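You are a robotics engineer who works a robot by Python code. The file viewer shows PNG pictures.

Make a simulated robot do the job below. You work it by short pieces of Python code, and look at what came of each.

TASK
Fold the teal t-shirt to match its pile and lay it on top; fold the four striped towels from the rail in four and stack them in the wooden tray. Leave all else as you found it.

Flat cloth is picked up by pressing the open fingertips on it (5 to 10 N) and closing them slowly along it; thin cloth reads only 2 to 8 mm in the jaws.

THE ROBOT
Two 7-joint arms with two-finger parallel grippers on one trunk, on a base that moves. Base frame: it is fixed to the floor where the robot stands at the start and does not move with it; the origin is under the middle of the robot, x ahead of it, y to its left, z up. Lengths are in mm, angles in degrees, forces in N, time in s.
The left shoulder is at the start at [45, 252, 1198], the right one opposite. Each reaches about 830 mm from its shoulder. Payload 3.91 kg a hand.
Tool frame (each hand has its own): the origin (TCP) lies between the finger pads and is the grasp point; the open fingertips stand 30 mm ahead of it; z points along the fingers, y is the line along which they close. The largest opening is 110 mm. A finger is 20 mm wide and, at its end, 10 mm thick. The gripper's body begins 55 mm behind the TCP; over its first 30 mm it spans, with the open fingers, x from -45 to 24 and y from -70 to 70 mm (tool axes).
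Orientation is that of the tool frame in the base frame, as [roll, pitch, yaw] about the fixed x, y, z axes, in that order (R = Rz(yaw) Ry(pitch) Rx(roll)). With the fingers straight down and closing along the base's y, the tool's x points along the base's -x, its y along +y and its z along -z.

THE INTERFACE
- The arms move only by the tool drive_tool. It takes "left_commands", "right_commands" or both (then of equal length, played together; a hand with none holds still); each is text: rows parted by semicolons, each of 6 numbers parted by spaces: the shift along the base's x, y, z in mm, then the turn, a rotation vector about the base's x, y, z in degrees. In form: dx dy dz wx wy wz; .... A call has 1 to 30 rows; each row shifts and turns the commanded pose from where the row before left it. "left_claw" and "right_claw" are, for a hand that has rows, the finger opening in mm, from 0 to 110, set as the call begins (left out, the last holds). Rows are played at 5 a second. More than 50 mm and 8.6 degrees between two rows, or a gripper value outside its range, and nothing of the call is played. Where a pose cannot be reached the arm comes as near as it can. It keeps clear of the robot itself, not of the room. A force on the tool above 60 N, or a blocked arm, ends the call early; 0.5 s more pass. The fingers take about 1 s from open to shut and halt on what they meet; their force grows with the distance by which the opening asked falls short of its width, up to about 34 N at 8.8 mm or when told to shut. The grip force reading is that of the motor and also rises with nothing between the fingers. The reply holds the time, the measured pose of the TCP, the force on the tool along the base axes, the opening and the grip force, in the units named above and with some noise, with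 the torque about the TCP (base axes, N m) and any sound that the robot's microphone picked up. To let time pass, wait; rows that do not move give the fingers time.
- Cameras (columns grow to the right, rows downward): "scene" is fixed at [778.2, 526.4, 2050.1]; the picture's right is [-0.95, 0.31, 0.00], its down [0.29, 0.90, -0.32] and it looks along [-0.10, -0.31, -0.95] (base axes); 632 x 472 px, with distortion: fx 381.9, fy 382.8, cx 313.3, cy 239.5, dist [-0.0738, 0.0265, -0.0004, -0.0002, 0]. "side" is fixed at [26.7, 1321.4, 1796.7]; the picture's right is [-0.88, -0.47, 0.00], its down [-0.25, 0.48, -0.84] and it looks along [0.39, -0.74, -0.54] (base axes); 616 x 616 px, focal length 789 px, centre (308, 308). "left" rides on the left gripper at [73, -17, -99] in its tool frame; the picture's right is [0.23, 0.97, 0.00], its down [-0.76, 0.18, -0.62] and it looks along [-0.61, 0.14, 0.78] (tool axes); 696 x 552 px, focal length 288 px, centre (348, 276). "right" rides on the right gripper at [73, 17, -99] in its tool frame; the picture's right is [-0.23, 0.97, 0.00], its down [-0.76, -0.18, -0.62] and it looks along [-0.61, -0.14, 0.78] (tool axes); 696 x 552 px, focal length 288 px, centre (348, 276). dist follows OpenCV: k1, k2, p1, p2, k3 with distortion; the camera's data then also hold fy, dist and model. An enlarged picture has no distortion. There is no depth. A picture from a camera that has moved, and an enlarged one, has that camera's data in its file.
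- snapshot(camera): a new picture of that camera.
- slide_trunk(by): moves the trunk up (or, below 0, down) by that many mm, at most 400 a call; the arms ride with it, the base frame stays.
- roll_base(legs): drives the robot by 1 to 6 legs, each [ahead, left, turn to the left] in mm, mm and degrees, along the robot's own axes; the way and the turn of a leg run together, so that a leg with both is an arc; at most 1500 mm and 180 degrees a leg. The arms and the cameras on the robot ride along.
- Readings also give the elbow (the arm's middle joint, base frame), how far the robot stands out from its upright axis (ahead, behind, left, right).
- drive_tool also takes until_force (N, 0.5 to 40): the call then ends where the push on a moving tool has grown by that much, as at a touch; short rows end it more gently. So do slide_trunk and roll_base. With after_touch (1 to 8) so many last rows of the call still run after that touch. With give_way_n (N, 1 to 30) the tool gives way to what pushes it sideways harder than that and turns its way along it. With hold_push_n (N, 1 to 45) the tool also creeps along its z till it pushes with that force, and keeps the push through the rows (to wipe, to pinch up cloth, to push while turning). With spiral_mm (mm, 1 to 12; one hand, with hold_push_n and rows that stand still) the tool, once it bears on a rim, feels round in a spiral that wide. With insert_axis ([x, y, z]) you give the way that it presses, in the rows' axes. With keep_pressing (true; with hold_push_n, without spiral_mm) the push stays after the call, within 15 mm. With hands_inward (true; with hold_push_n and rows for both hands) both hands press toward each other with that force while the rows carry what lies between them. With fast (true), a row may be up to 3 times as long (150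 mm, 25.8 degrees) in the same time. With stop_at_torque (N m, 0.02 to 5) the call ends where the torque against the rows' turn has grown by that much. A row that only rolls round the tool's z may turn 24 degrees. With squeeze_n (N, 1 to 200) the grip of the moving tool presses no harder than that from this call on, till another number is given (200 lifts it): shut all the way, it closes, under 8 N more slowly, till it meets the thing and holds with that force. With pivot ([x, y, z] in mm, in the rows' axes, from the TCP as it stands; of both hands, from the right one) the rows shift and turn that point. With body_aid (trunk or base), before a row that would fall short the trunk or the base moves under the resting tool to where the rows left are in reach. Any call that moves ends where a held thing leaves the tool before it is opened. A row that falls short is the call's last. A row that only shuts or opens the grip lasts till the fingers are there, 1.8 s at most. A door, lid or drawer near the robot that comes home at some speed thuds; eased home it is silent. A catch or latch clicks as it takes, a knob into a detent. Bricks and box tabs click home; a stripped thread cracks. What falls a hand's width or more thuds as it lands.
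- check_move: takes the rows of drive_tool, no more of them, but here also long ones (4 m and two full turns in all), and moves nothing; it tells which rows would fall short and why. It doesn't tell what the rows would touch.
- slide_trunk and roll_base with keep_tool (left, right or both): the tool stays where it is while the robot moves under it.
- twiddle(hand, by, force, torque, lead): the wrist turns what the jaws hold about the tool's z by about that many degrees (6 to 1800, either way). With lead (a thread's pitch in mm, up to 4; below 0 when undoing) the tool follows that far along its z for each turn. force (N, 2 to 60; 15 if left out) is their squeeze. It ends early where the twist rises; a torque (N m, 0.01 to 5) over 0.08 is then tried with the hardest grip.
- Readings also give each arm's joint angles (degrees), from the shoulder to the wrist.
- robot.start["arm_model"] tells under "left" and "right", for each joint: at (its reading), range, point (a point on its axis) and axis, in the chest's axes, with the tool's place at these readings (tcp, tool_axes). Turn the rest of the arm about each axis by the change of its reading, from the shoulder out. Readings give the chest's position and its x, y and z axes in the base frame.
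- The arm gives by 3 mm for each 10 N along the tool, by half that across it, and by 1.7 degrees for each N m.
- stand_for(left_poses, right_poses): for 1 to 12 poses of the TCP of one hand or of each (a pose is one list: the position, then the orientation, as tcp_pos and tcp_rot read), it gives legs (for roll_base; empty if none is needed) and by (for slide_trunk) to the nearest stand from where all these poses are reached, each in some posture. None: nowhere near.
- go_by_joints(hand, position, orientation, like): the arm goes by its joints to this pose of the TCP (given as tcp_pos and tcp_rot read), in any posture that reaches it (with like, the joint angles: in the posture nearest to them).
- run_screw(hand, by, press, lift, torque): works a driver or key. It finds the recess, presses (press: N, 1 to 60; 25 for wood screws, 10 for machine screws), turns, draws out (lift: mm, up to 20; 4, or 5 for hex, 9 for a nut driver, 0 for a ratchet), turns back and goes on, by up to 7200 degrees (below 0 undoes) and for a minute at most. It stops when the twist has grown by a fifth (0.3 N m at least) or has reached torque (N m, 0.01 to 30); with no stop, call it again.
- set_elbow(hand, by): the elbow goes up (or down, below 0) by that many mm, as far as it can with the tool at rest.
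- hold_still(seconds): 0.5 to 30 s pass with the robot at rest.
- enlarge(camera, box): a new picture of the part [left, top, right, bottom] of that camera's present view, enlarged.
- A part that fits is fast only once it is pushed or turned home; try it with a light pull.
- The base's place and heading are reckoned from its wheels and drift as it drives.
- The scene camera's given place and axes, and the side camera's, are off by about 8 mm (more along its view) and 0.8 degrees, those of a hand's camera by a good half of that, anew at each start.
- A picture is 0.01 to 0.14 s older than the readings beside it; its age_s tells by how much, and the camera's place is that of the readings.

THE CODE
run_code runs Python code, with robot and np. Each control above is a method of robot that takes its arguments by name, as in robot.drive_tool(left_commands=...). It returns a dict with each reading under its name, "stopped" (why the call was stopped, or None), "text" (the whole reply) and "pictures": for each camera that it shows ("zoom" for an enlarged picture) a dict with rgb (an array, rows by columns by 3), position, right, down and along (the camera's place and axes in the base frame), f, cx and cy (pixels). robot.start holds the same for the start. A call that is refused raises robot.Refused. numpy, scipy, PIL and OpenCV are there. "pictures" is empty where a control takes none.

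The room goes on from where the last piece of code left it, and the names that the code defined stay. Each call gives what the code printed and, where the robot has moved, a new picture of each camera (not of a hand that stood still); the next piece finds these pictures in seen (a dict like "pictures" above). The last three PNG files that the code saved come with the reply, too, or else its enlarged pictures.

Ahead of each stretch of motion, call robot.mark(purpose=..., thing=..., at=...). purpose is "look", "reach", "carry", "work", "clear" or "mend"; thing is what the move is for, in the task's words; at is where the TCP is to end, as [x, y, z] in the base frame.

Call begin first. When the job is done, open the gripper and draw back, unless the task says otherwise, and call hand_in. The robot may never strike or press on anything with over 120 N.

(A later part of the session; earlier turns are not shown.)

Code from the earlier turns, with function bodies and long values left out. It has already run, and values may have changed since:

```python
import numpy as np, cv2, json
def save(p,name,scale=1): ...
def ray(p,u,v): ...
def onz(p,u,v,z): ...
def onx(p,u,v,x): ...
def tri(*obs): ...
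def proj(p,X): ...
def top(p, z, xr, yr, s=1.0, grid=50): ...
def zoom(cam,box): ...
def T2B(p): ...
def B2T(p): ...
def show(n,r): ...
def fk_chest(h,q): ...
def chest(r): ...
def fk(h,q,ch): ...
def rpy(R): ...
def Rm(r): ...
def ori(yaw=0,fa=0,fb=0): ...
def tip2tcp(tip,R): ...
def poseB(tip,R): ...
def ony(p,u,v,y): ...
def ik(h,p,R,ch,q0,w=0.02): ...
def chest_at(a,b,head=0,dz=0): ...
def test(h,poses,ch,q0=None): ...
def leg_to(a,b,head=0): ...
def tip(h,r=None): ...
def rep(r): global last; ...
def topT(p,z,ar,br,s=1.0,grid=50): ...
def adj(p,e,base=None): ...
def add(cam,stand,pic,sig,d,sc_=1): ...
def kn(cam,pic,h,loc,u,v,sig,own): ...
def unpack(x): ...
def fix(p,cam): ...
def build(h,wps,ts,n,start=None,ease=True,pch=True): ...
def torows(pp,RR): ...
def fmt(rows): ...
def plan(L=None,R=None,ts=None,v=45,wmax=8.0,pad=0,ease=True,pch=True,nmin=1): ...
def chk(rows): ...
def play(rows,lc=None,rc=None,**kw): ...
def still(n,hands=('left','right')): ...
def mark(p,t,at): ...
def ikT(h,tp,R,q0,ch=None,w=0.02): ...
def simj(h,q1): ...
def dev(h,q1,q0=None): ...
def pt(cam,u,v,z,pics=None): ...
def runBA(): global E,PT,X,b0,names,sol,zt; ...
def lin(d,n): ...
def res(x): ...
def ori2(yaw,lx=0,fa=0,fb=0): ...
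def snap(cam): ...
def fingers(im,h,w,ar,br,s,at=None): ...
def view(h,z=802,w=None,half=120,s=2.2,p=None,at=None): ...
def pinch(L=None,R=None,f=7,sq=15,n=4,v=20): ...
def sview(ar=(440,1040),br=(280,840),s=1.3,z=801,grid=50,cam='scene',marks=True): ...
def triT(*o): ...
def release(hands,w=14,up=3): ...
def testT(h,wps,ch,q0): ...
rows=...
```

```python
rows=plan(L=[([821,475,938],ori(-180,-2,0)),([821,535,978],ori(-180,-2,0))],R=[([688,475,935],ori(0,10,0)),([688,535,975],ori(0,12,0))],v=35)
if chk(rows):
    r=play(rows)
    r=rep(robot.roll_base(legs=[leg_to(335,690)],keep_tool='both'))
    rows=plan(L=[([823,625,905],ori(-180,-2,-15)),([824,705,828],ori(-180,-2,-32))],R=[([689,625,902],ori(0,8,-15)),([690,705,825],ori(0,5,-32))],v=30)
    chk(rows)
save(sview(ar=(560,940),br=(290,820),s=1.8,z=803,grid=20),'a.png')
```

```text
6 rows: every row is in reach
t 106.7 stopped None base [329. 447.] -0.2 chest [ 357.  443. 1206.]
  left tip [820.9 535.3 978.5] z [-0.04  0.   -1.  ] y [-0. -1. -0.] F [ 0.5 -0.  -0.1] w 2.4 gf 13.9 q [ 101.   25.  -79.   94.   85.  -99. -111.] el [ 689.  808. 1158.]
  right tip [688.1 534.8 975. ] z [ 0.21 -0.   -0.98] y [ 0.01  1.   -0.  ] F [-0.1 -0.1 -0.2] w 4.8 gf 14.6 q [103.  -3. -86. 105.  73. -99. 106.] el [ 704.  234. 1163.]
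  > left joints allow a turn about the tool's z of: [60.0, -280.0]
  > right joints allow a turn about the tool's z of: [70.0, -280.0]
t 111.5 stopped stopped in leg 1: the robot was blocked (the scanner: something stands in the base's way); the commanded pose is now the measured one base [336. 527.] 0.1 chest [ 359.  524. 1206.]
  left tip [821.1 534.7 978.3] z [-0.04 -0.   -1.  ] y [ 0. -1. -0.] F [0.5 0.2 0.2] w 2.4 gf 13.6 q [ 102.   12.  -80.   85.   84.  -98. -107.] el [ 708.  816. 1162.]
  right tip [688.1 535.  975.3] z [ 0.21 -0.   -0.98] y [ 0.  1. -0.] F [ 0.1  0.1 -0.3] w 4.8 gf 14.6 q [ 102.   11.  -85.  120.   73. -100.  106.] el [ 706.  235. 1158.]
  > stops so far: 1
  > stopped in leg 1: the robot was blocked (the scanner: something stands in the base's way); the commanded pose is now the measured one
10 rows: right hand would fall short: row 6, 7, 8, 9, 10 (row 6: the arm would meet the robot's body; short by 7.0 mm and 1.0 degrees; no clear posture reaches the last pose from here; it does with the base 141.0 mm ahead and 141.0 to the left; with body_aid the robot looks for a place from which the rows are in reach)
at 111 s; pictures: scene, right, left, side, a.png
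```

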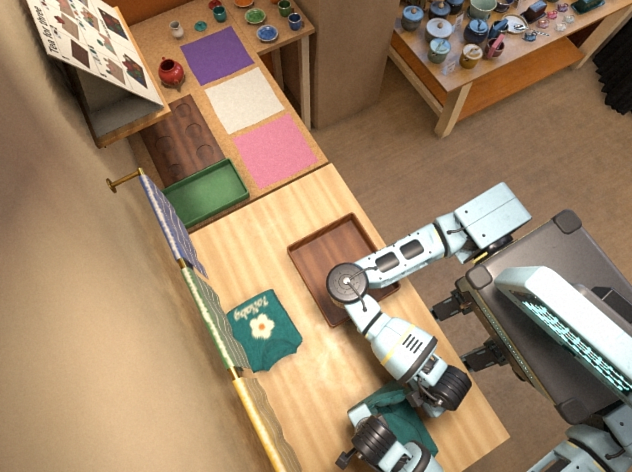

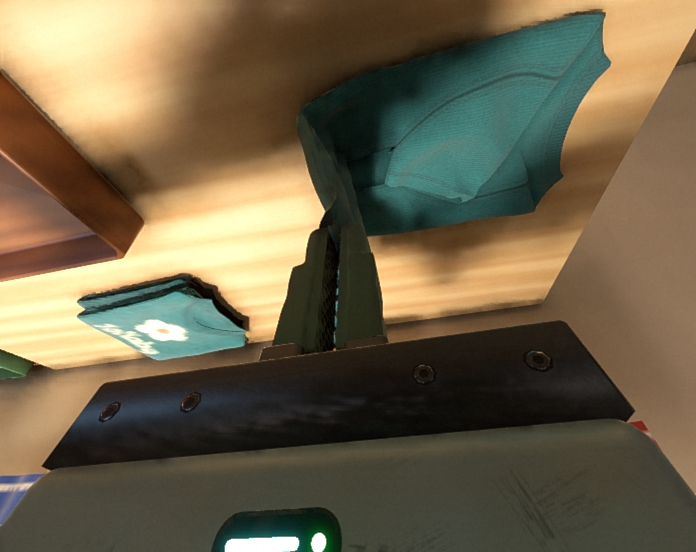

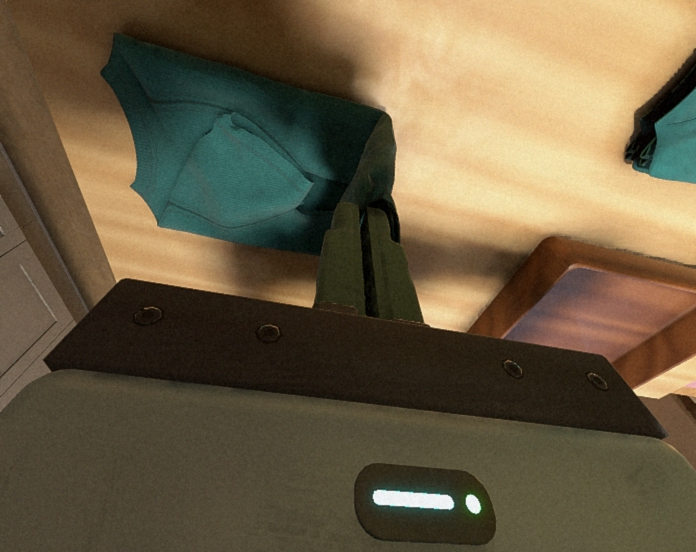

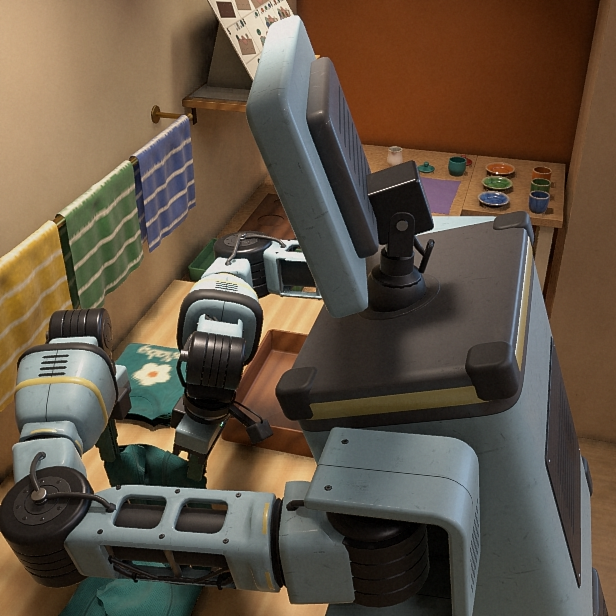

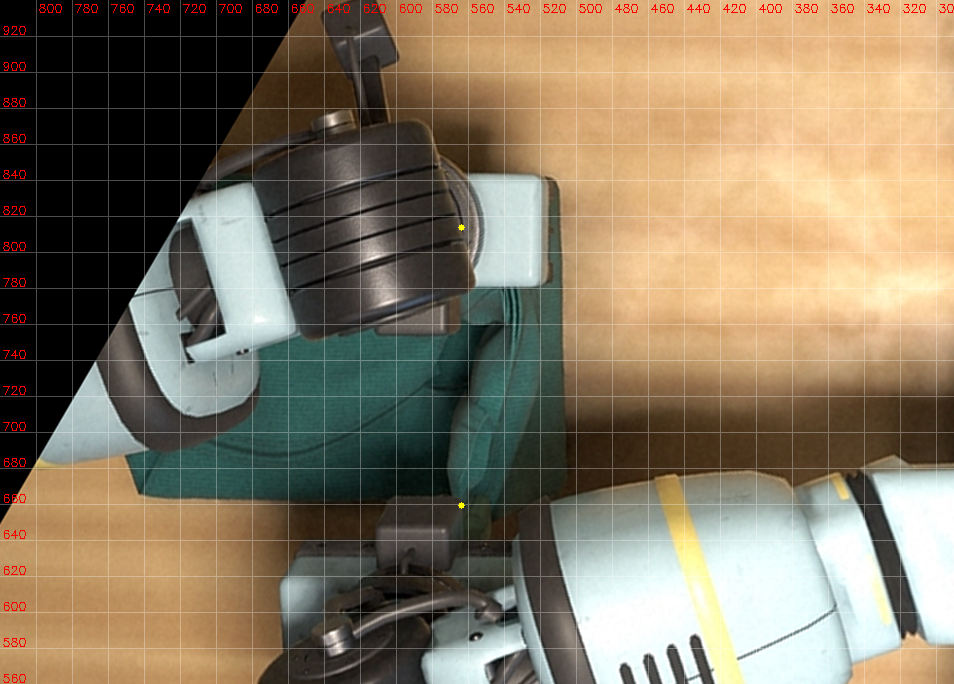

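```python
print(pt('right',611,65,803),pt('right',563,177,803),pt('left',100,72,803),pt('left',131,186,803),pt('right',604,13,805),pt('left',113,33,805))
for fbR,faR,yw in((-22,0,0),(-15,0,0),(-8,0,0),(0,0,0),(-15,-5,0),(-22,-8,0)):
    rows=plan(L=[([823,625,905],ori(-180,-8,-12)),([824,715,828],ori(-180,-10,-25))],R=[([689,625,902],ori(yw,faR/2+4,fbR/2)),([690,715,825],ori(yw,faR,fbR))],v=30)
    print(fbR,faR,end=' ');chk(rows)
```

```text
[709.1 767.4 803. ] [814.1 763.5 803. ] [815.9 761.8 803. ] [709.5 764.2 803. ] [670.5 745.3 805. ] [846.9 741.1 805. ]
-22 0 10 rows: right hand would fall short: row 7, 8, 9, 10 (row 7: the arm would meet the robot's body; short by 20.0 mm and 2.0 degrees; no clear posture reaches the last pose from here; it does with the base 0.0 mm ahead and 100.0 to the left; it does with the tool turned by [29.0, 6.0, 0.0] degrees about the base axes; with body_aid the robot looks for a place from which the rows are in reach)
-15 0 10 rows: right hand would fall short: row 7, 8, 9, 10 (row 7: the arm would meet the robot's body; short by 4.0 mm and 0.0 degrees; no clear posture reaches the last pose from here; it does with the base 71.0 mm ahead and 71.0 to the left; it does with the tool turned by [29.0, 6.0, 0.0] degrees about the base axes; with body_aid the robot looks for a place from which the rows are in reach)
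-8 0 10 rows: right hand would fall short: row 8, 9, 10 (row 8: the arm would meet the robot's body; short by 8.0 mm and 0.0 degrees; no clear posture reaches the last pose from here; it does with the base 71.0 mm ahead and 71.0 to the left; it does with the tool turned by [15.0, 3.0, 0.0] degrees about the base axes; with body_aid the robot looks for a place from which the rows are in reach)
0 0 10 rows: right hand would fall short: row 10 (row 10: the arm would meet the robot's body; short by 10.0 mm and 0.0 degrees; no clear posture reaches the last pose from here; it does with the base 71.0 mm ahead and 71.0 to the left; it does with the tool turned by [8.0, 12.0, 0.0] degrees about the base axes; with body_aid the robot looks for a place from which the rows are in reach)
-15 -5 10 rows: right hand would fall short: row 7, 8, 9, 10 (row 7: the arm would meet the robot's body; short by 4.0 mm and 0.0 degrees; no clear posture reaches the last pose from here; it does with the base 71.0 mm ahead and 71.0 to the left; it does with the tool turned by [29.0, 6.0, -3.0] degrees about the base axes; with body_aid the robot looks for a place from which the rows are in reach)
-22 -8 10 rows: right hand would fall short: row 7, 8, 9, 10 (row 7: the arm would meet the robot's body; short by 22.0 mm and 2.0 degrees; no clear posture reaches the last pose from here; it does with the base 0.0 mm ahead and 100.0 to the left; it does with the tool turned by [29.0, 5.0, -4.0] degrees about the base axes; with body_aid the robot looks for a place from which the rows are in reach)
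at 111 s; pictures: scene, side
```

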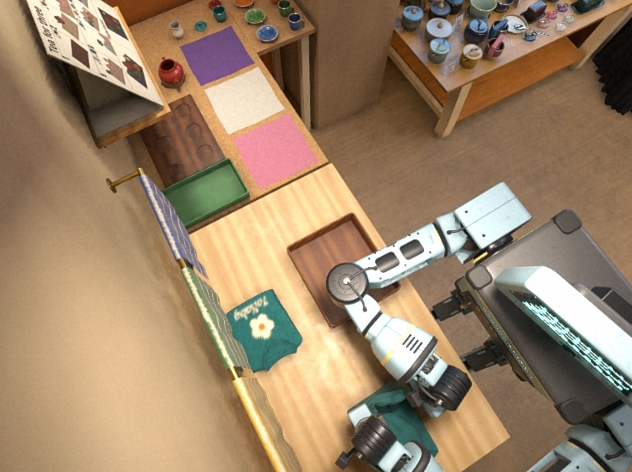

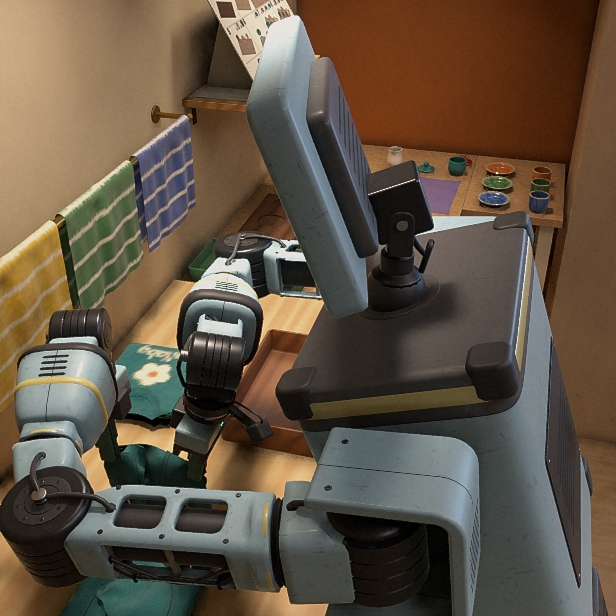

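```python
r=rep(robot.roll_base(legs=[leg_to(303,541,16)],keep_tool='both'))
ok=False
for fbR in (-30,-24,-16):
    rows=plan(L=[([824,625,905],ori(-180,0,-14)),([826,712,828],ori(-180,0,-28))],R=[([690,625,902],ori(0,8,fbR/2)),([692,712,825],ori(0,5,fbR))],v=30)
    if chk(rows): ok=True;break
if ok: r=play(rows)
save(sview(ar=(560,940),br=(400,820),s=2,z=803,grid=20),'a.png')
```

```text
t 114.0 stopped None base [303. 538.] 13.6 chest [ 328.  543. 1206.]
  left tip [820.3 534.5 978.4] z [-0.04 -0.   -1.  ] y [ 0.01 -1.    0.  ] F [0.2 0.5 0. ] w 2.4 gf 14.0 q [ 104.  -14.  -81.   53.   82.  -96. -127.] el [ 618.  760. 1176.]
  right tip [686.7 535.1 975. ] z [ 0.21 -0.   -0.98] y [ 0.  1. -0.] F [ 0.2  0.1 -0.1] w 4.8 gf 14.4 q [ 100.   29.  -83.  129.   74. -102.  111.] el [ 732.  242. 1153.]
  > stops so far: 1
  > cut short: leg 1
10 rows: right hand would fall short: row 9, 10 (row 9: the arm would meet the robot's body; short by 10.0 mm and 1.0 degrees; no clear posture reaches the last pose from here; it does with the base 71.0 mm ahead and 71.0 to the left; it does with the tool turned by [9.0, 11.0, -4.0] degrees about the base axes; with body_aid the robot looks for a place from which the rows are in reach)
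10 rows: right hand would fall short: row 10 (row 10: the arm would meet the robot's body; short by 5.0 mm and 0.0 degrees; no clear posture reaches the last pose from here; it does with the base 100.0 mm ahead and 0.0 to the left; it does with the tool turned by [9.0, 12.0, -3.0] degrees about the base axes; with body_aid the robot looks for a place from which the rows are in reach)
10 rows: every row is in reach
t 116.6 stopped None base [303. 538.] 13.6 chest [ 328.  543. 1206.]
  left tip [825.6 711.6 828.3] z [ 0.   -0.47 -0.88] y [-0.   -0.88  0.47] F [ 0.7  0.7 -0.1] w 2.4 gf 13.8 q [  82.   20.  -72.   67.   88.  -73. -155.] el [ 546.  945. 1056.]
  right tip [691.8 711.6 825.2] z [ 0.08 -0.27 -0.96] y [ 0.01  0.96 -0.27] F [0.  0.  0.2] w 4.6 gf 14.6 q [ 91. -12. -98.  68.  72. -97.  96.] el [ 677.  469. 1096.]
  > left joints allow a turn about the tool's z of: [10.0, -330.0]
  > right joints allow a turn about the tool's z of: [90.0, -270.0]
  > stops so far: 1
at 117 s; pictures: scene, right, left, side, a.png
```

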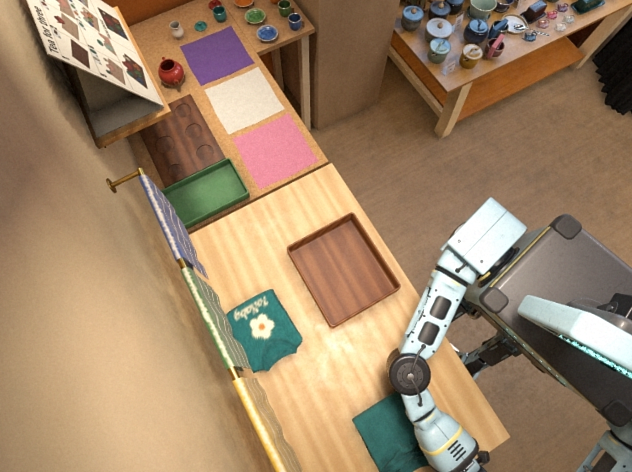

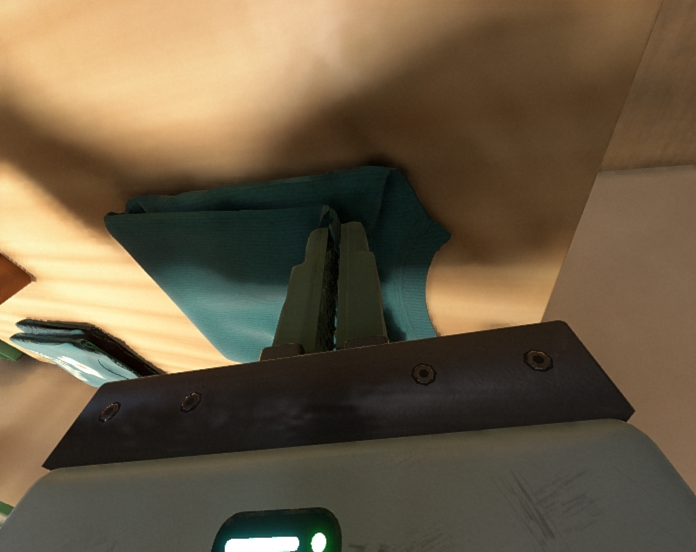

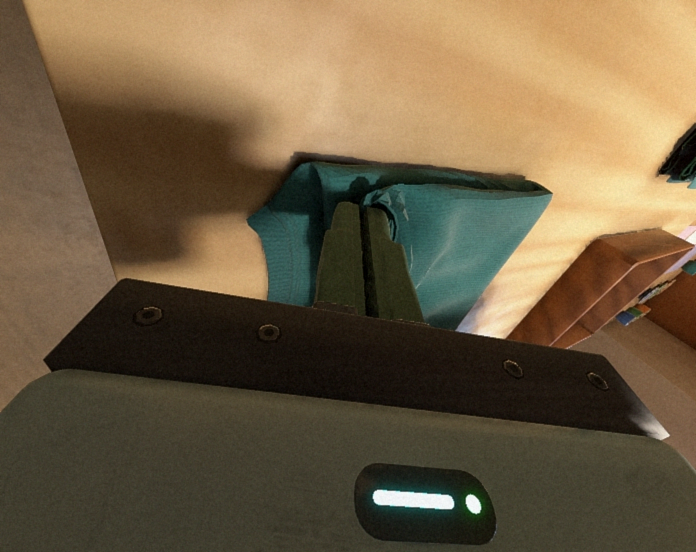

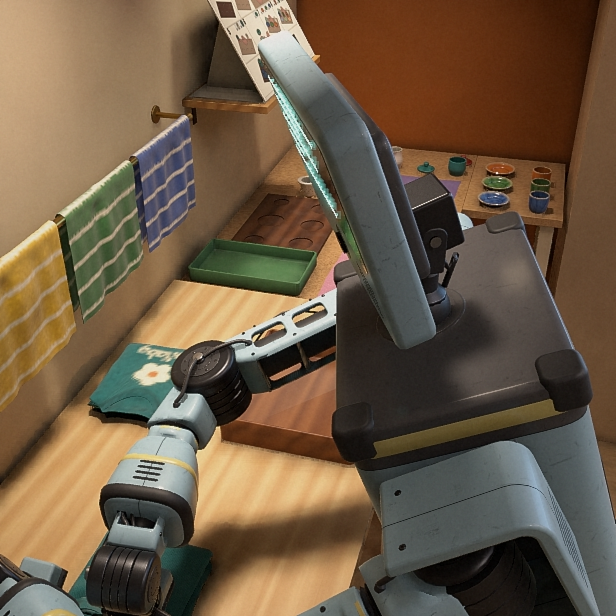

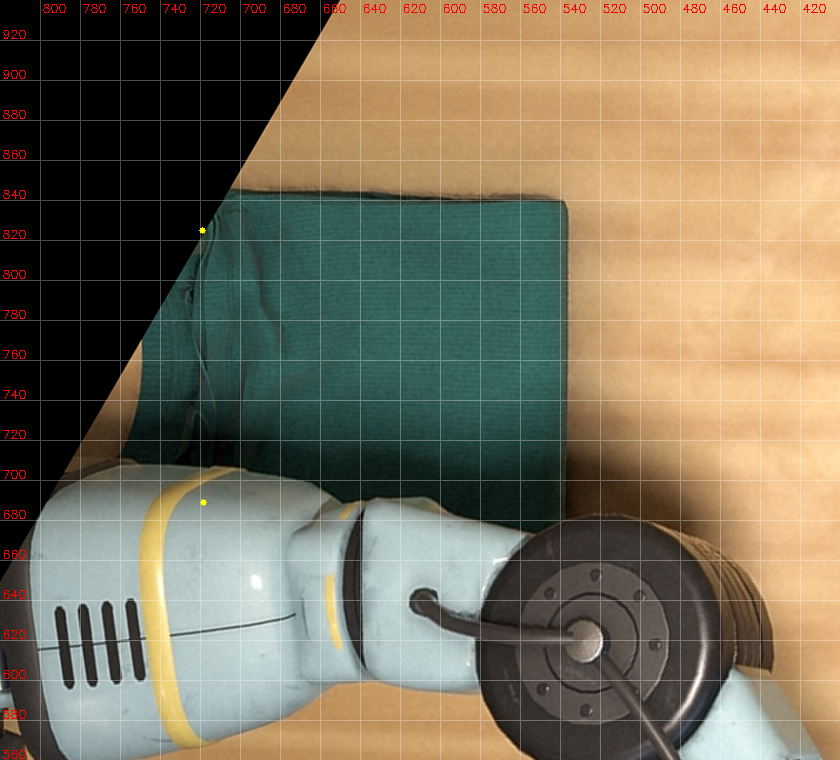

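```python
rows=plan(L=[([826,718,821],ori(-180,0,-28))],R=[([692,718,817],ori(0,5,-14))],v=10)
if chk(rows): r=play(rows)
mark('clear','teal t-shirt',[840,735,900])
release(('left','right'),18,3)
rows=plan(L=[([826,735,838],ori(-178,0,-24)),([850,745,880],ori(-140,0,-8))],R=[([692,728,838],ori(0,5,-10)),([720,660,885],ori(35,3,0))],v=35)
if chk(rows): r=play(rows)
save(sview(ar=(560,940),br=(400,820),s=2,z=803,grid=20),'a.png')
```

```text
1 rows: every row is in reach
t 119.8 stopped None base [303. 538.] 13.6 chest [ 328.  543. 1206.]
  left tip [825.8 718.4 820.7] z [ 0.   -0.47 -0.88] y [ 0.01 -0.88  0.47] F [ 1.   0.4 -0.2] w 2.4 gf 13.4 q [  81.   20.  -72.   66.   88.  -73. -156.] el [ 545.  945. 1053.]
  right tip [691.9 718.2 816.7] z [ 0.09 -0.24 -0.97] y [ 0.01  0.97 -0.24] F [ 0.  -0.4  0.1] w 4.6 gf 14.1 q [ 91. -12. -98.  68.  70. -94.  96.] el [ 675.  470. 1092.]
  > left joints allow a turn about the tool's z of: [10.0, -330.0]
  > right joints allow a turn about the tool's z of: [80.0, -270.0]
  > stops so far: 1
t 120.5 stopped None base [303. 538.] 13.6 chest [ 328.  543. 1206.]
  left tip [826.  718.5 823.9] z [-0.   -0.47 -0.88] y [ 0.   -0.88  0.47] F [ 0.8  1.  -0.4] w 18.5 gf 0.0 q [  81.   20.  -72.   66.   88.  -73. -156.] el [ 546.  945. 1054.]
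  right tip [691.7 718.2 819.9] z [ 0.09 -0.24 -0.97] y [ 0.01  0.97 -0.24] F [ 0.   0.2 -0.1] w 17.6 gf 0.1 q [ 91. -12. -97.  68.  70. -95.  96.] el [ 676.  469. 1093.]
  > left joints allow a turn about the tool's z of: [10.0, -330.0]
  > right joints allow a turn about the tool's z of: [80.0, -270.0]
  > stops so far: 1
8 rows: every row is in reach
t 122.6 stopped None base [303. 538.] 13.6 chest [ 328.  543. 1206.]
  left tip [850.  743.9 879.6] z [-0.   -0.14 -0.99] y [ 0.64 -0.76  0.1 ] F [0.3 0.4 0. ] w 18.5 gf 0.1 q [  93.   15.  -78.   65.   78.  -85. -106.] el [ 580.  924. 1109.]
  right tip [720.3 660.1 884.7] z [ 0.05  0.   -1.  ] y [-0.57  0.82 -0.02] F [-0.1  0.1 -0.2] w 17.6 gf 0.0 q [ 98.  10. -93.  95.  75. -87.  64.] el [ 729.  352. 1130.]
  > left joints allow a turn about the tool's z of: [60.0, -310.0]
  > right joints allow a turn about the tool's z of: [120.0, -230.0]
  > stops so far: 1
at 123 s; pictures: scene, right, left, side, a.png
```

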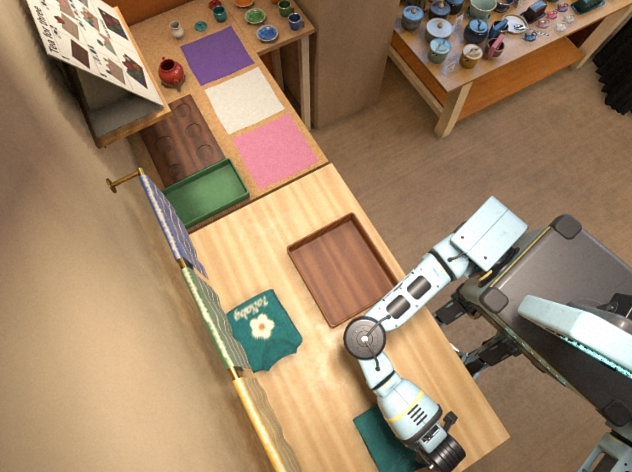

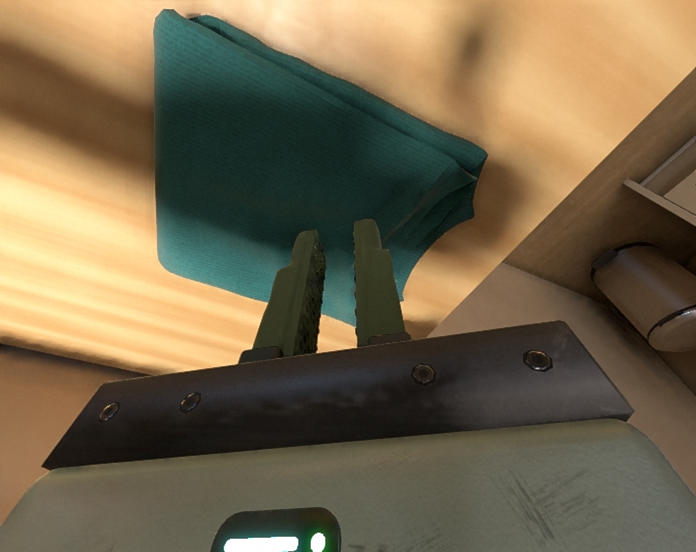

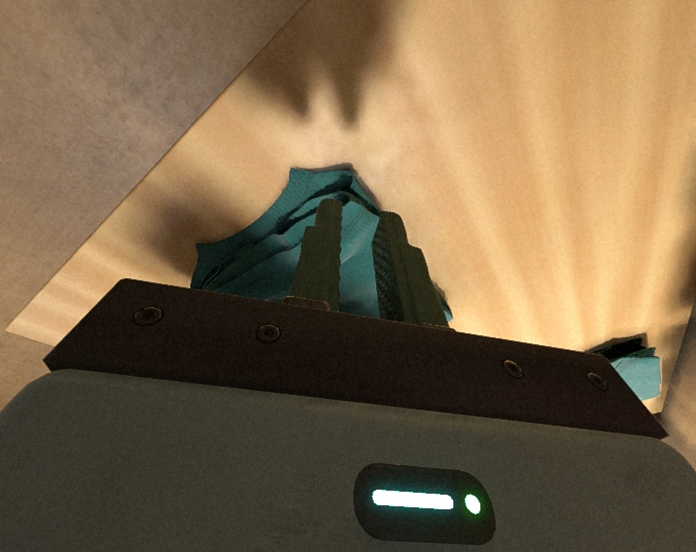

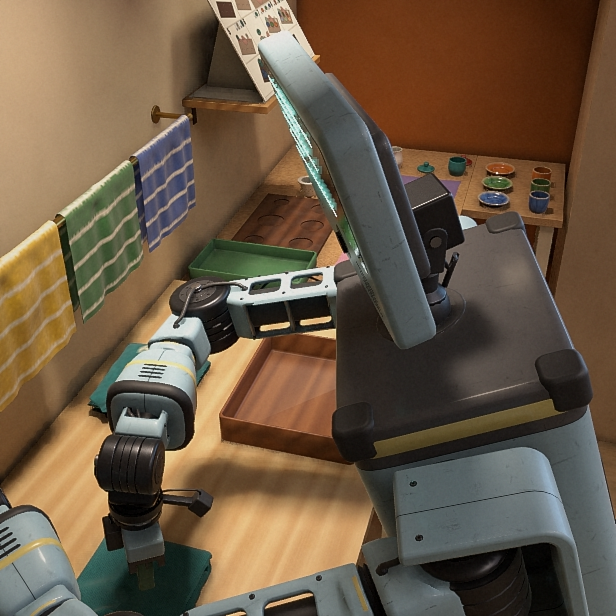

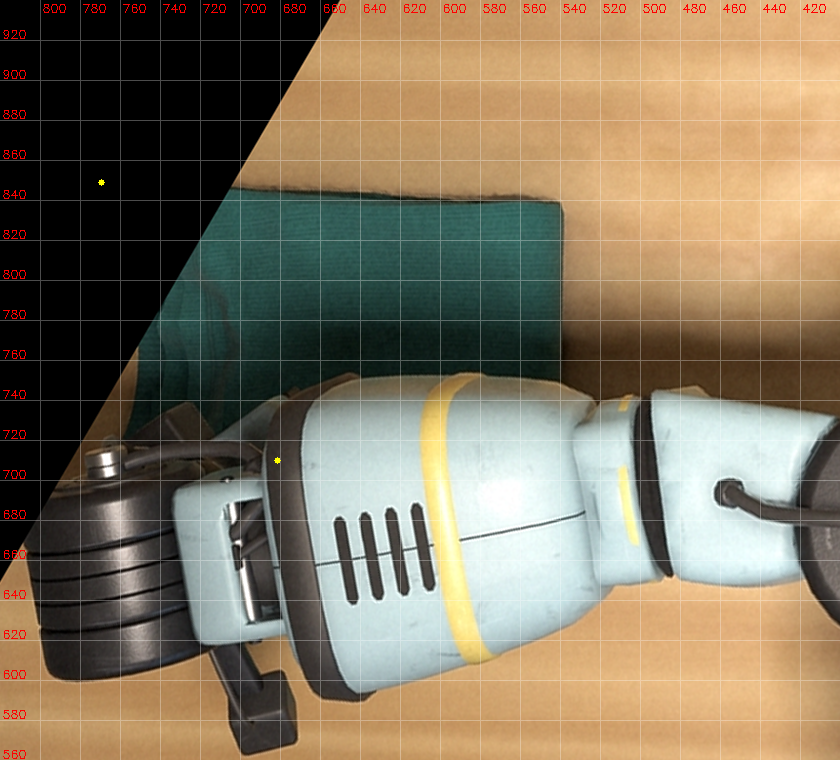

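```python
mark('reach','teal t-shirt',[820,718,836])
rows=plan(L=[([835,728,868],ori(-110)),([820,718,848],ori(-90))],R=[([780,590,880],ori(68)),([816,560,848],ori(90))],v=35)
if chk(rows):
    r=play(rows,40,40)
    save(np.hstack([view('left',z=815,half=80,s=3.3),view('right',z=815,half=80,s=3.3)]),'a.png')
    save(zoom('left',[180,90,520,330]),'b.png',1.3)
```

```text
9 rows: every row is in reach
t 124.8 stopped None base [303. 538.] 13.6 chest [ 328.  543. 1206.]
  left tip [819.5 718.1 848.7] z [ 0. -0. -1.] y [1.   0.01 0.  ] F [0.3 0.1 0.2] w 40.5 gf 0.1 q [ 89.  13. -80.  72.  69. -88. -46.] el [ 578.  911. 1087.]
  right tip [816.6 559.7 848. ] z [-0. -0. -1.] y [-1. -0.  0.] F [-0.1 -0.1  0. ] w 39.6 gf 0.1 q [ 98.  24. -96.  88.  79. -79. -11.] el [ 732.  270. 1131.]
  > left joints allow a turn about the tool's z of: [120.0, -250.0]
  > right joints allow a turn about the tool's z of: [200.0, -160.0]
  > stops so far: 1
at 125 s; pictures: scene, right, left, side, a.png, b.png
```

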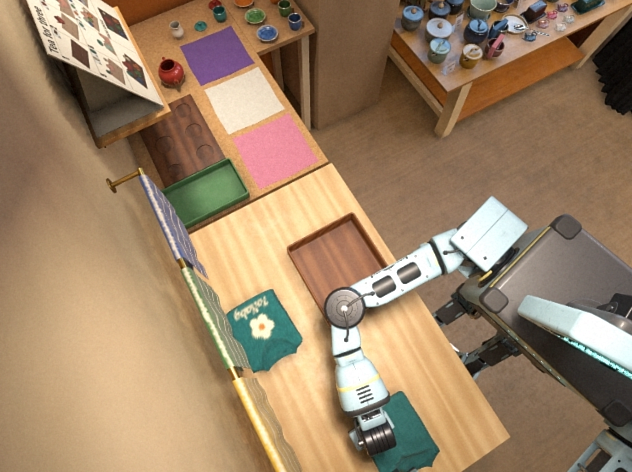

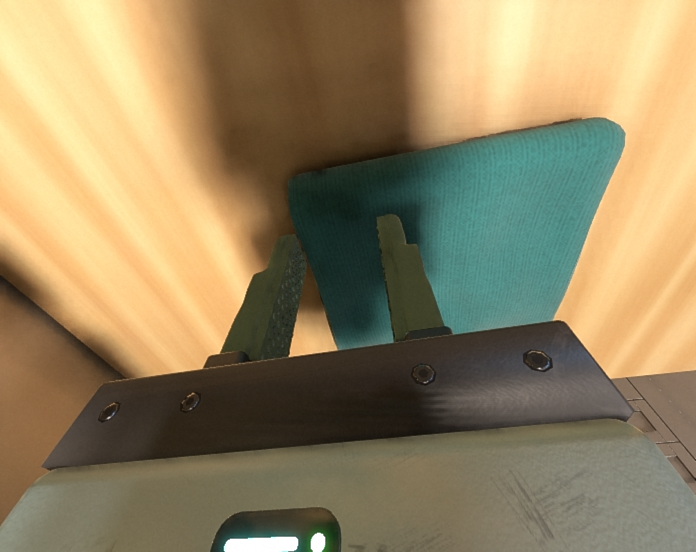

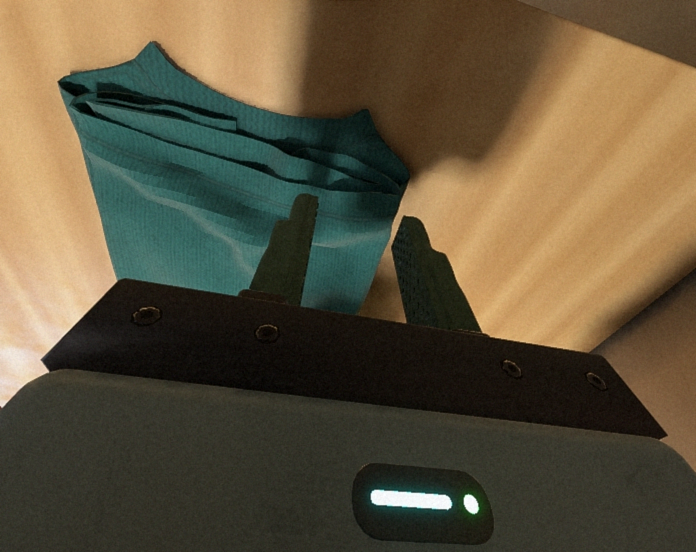

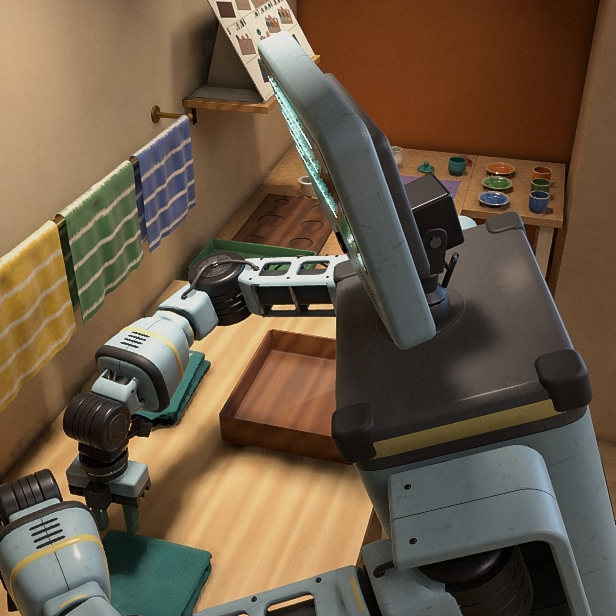

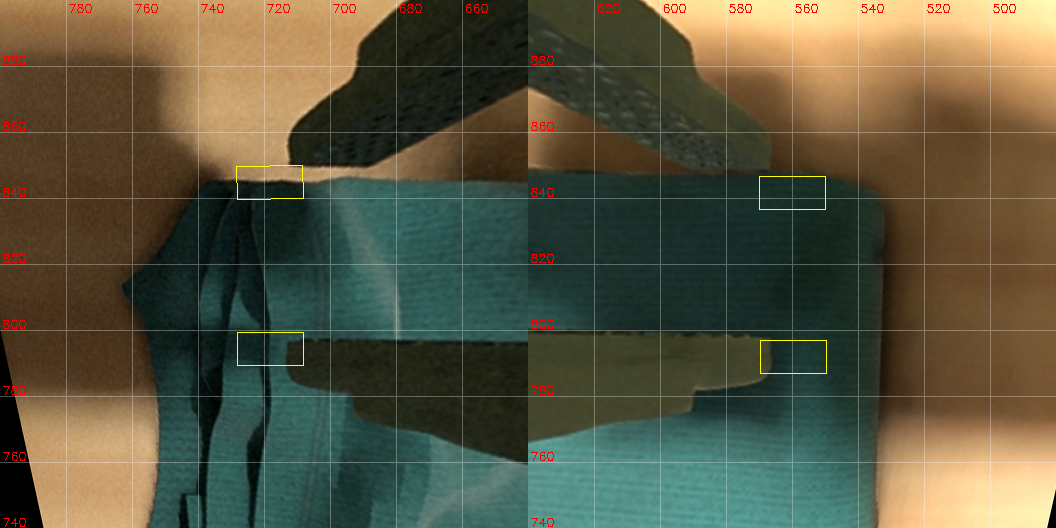

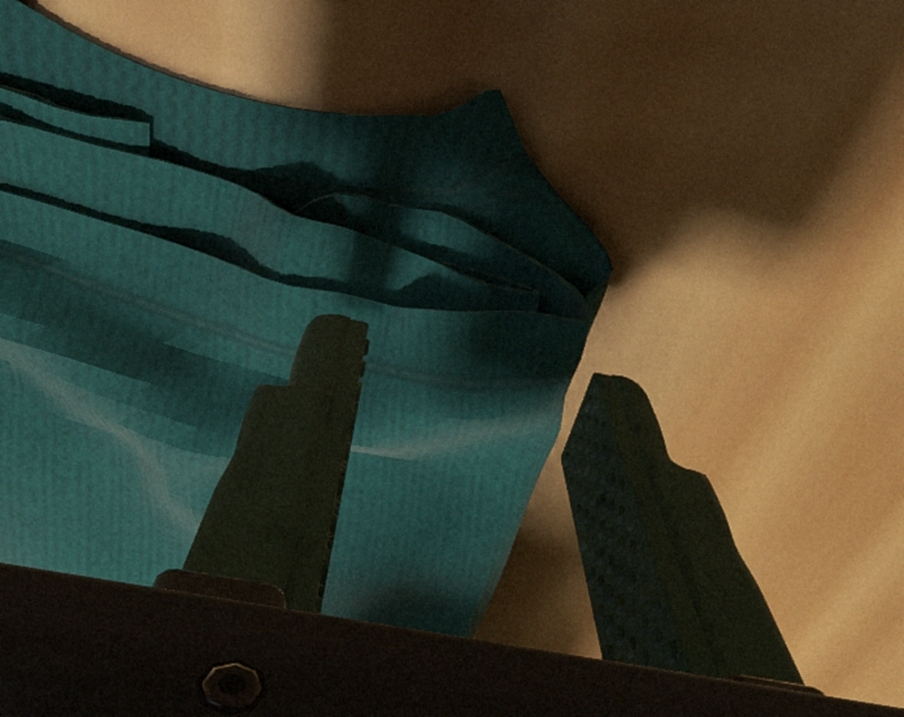

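```python
r=pinch(L=[([818,709,813],ori(-90))],R=[([819,558,810],ori(90))],f=9,sq=20,n=5)
save(np.hstack([zoom('left',[260,110,460,290])['rgb'],zoom('right',[240,120,440,300])['rgb']]),'a.png')
```

```text
t 125.6 stopped None base [303. 538.] 13.6 chest [ 328.  543. 1206.]
  left tip [818.1 709.5 812.7] z [-0. -0. -1.] y [ 1.   -0.01 -0.  ] F [0.4 0.2 0.9] w 40.5 gf 0.0 q [ 86.  11. -81.  68.  67. -85. -47.] el [ 576.  898. 1070.]
  right tip [818.4 558.1 810.8] z [ 0. -0. -1.] y [-1.    0.01 -0.  ] F [-0.3  0.4  1.3] w 39.6 gf 0.0 q [ 95.  23. -98.  85.  77. -76. -12.] el [ 728.  275. 1114.]
  > left joints allow a turn about the tool's z of: [120.0, -250.0]
  > right joints allow a turn about the tool's z of: [190.0, -160.0]
  > stops so far: 1
t 126.9 stopped None base [303. 538.] 13.6 chest [ 327.  543. 1206.]
  left tip [818.4 709.1 807.1] z [-0.   -0.01 -1.  ] y [ 1.   -0.01 -0.  ] F [0.1 0.2 8.1] w 40.5 gf 0.2 q [ 85.  10. -81.  67.  67. -84. -48.] el [ 576.  896. 1068.]
  right tip [818.1 558.6 806. ] z [ 0.  0. -1.] y [-1.    0.01 -0.  ] F [ 0.3 -0.8  7.4] w 39.6 gf 0.1 q [ 94.  23. -98.  84.  77. -75. -12.] el [ 727.  276. 1111.]
  > left joints allow a turn about the tool's z of: [120.0, -250.0]
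  > right joints allow a turn about the tool's z of: [190.0, -160.0]
  > stops so far: 1
t 129.3 stopped None base [303. 538.] 13.6 chest [ 327.  543. 1206.]
  left tip [818.9 709.1 806.2] z [ 0. -0. -1.] y [1. 0. 0.] F [-0.  -0.5  9. ] w 5.9 gf 18.4 q [ 85.  10. -81.  67.  67. -84. -48.] el [ 575.  895. 1067.]
  right tip [818.  559.1 805.1] z [ 0.01  0.01 -1.  ] y [-1.    0.   -0.01] F [-1.  -0.8 10.1] w 5.9 gf 20.2 q [ 94.  23. -98.  84.  76. -75. -12.] el [ 727.  276. 1110.]
  > left joints allow a turn about the tool's z of: [120.0, -250.0]
  > right joints allow a turn about the tool's z of: [190.0, -160.0]
  > stops so far: 1
at 130 s; pictures: scene, right, left, side, a.png
```

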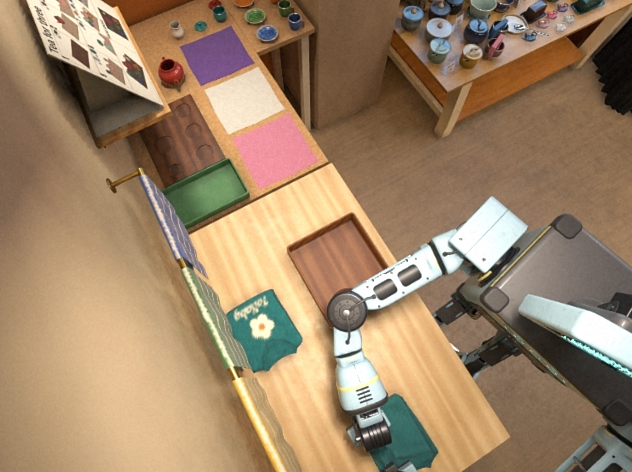

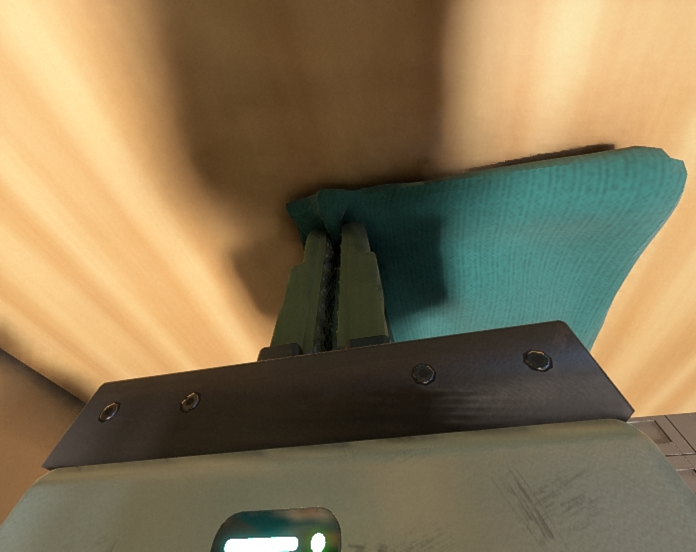

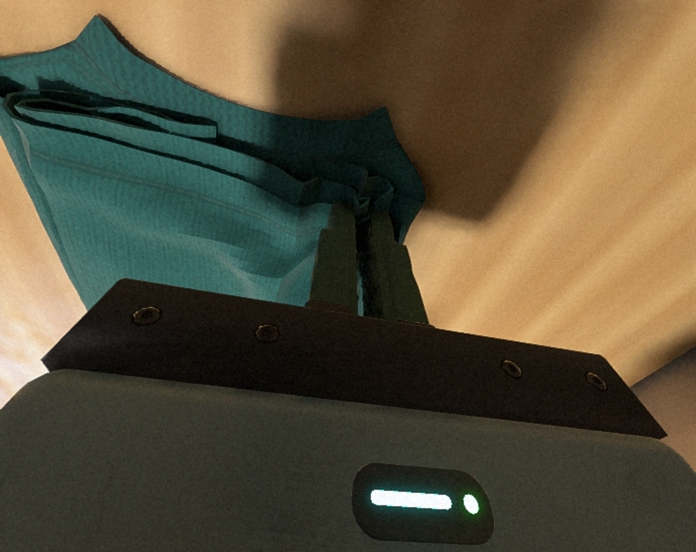

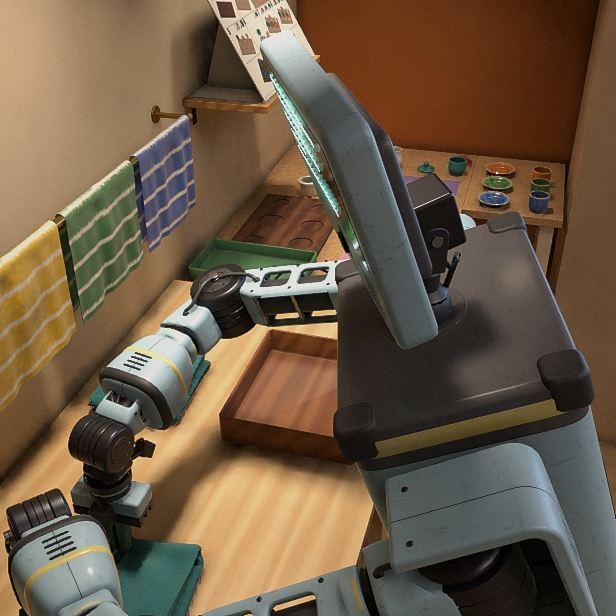

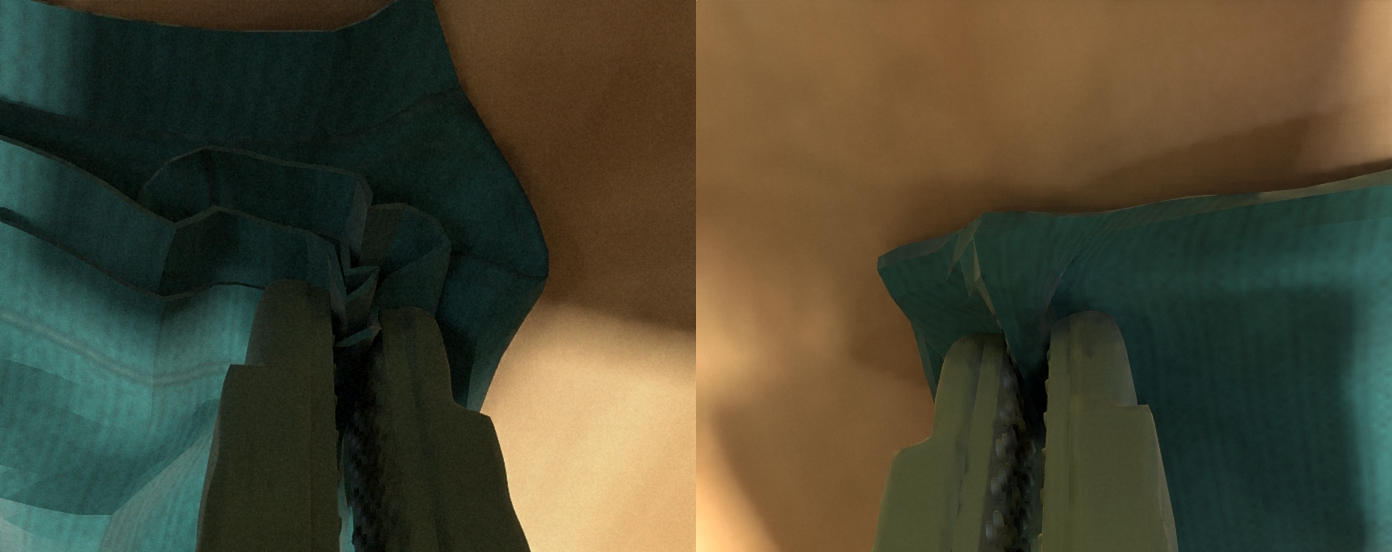

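```python
mark('carry','teal t-shirt',[900,247,865])
rows=plan(L=[([806,709,832],ori(-90,4))],R=[([805,559,831],ori(90,4))],v=14)
r=play(rows)
save(np.hstack([zoom('left',[240,80,480,310])['rgb'],zoom('right',[220,100,460,310])['rgb']]),'a.png')
save(zoom('side',[60,500,230,616]),'b.png',1.3)
```

```text
t 130.5 stopped None base [303. 538.] 13.6 chest [ 328.  543. 1206.]
  left tip [805.6 709.3 828.5] z [ 0.07 -0.   -1.  ] y [1.   0.   0.07] F [ 0.1 -0.   0.5] w 5.9 gf 17.7 q [ 86.  15. -81.  79.  64. -85. -41.] el [ 566.  921. 1071.]
  right tip [805.5 557.6 826.8] z [ 0.07 -0.01 -1.  ] y [-1.    0.   -0.07] F [-0.1  0.1 -0.2] w 5.5 gf 19.9 q [ 96.  24. -98.  92.  73. -77.  -5.] el [ 729.  267. 1122.]
  > left joints allow a turn about the tool's z of: [130.0, -250.0]
  > right joints allow a turn about the tool's z of: [210.0, -170.0]
  > stops so far: 1
at 131 s; pictures: scene, right, left, side, a.png, b.png
```

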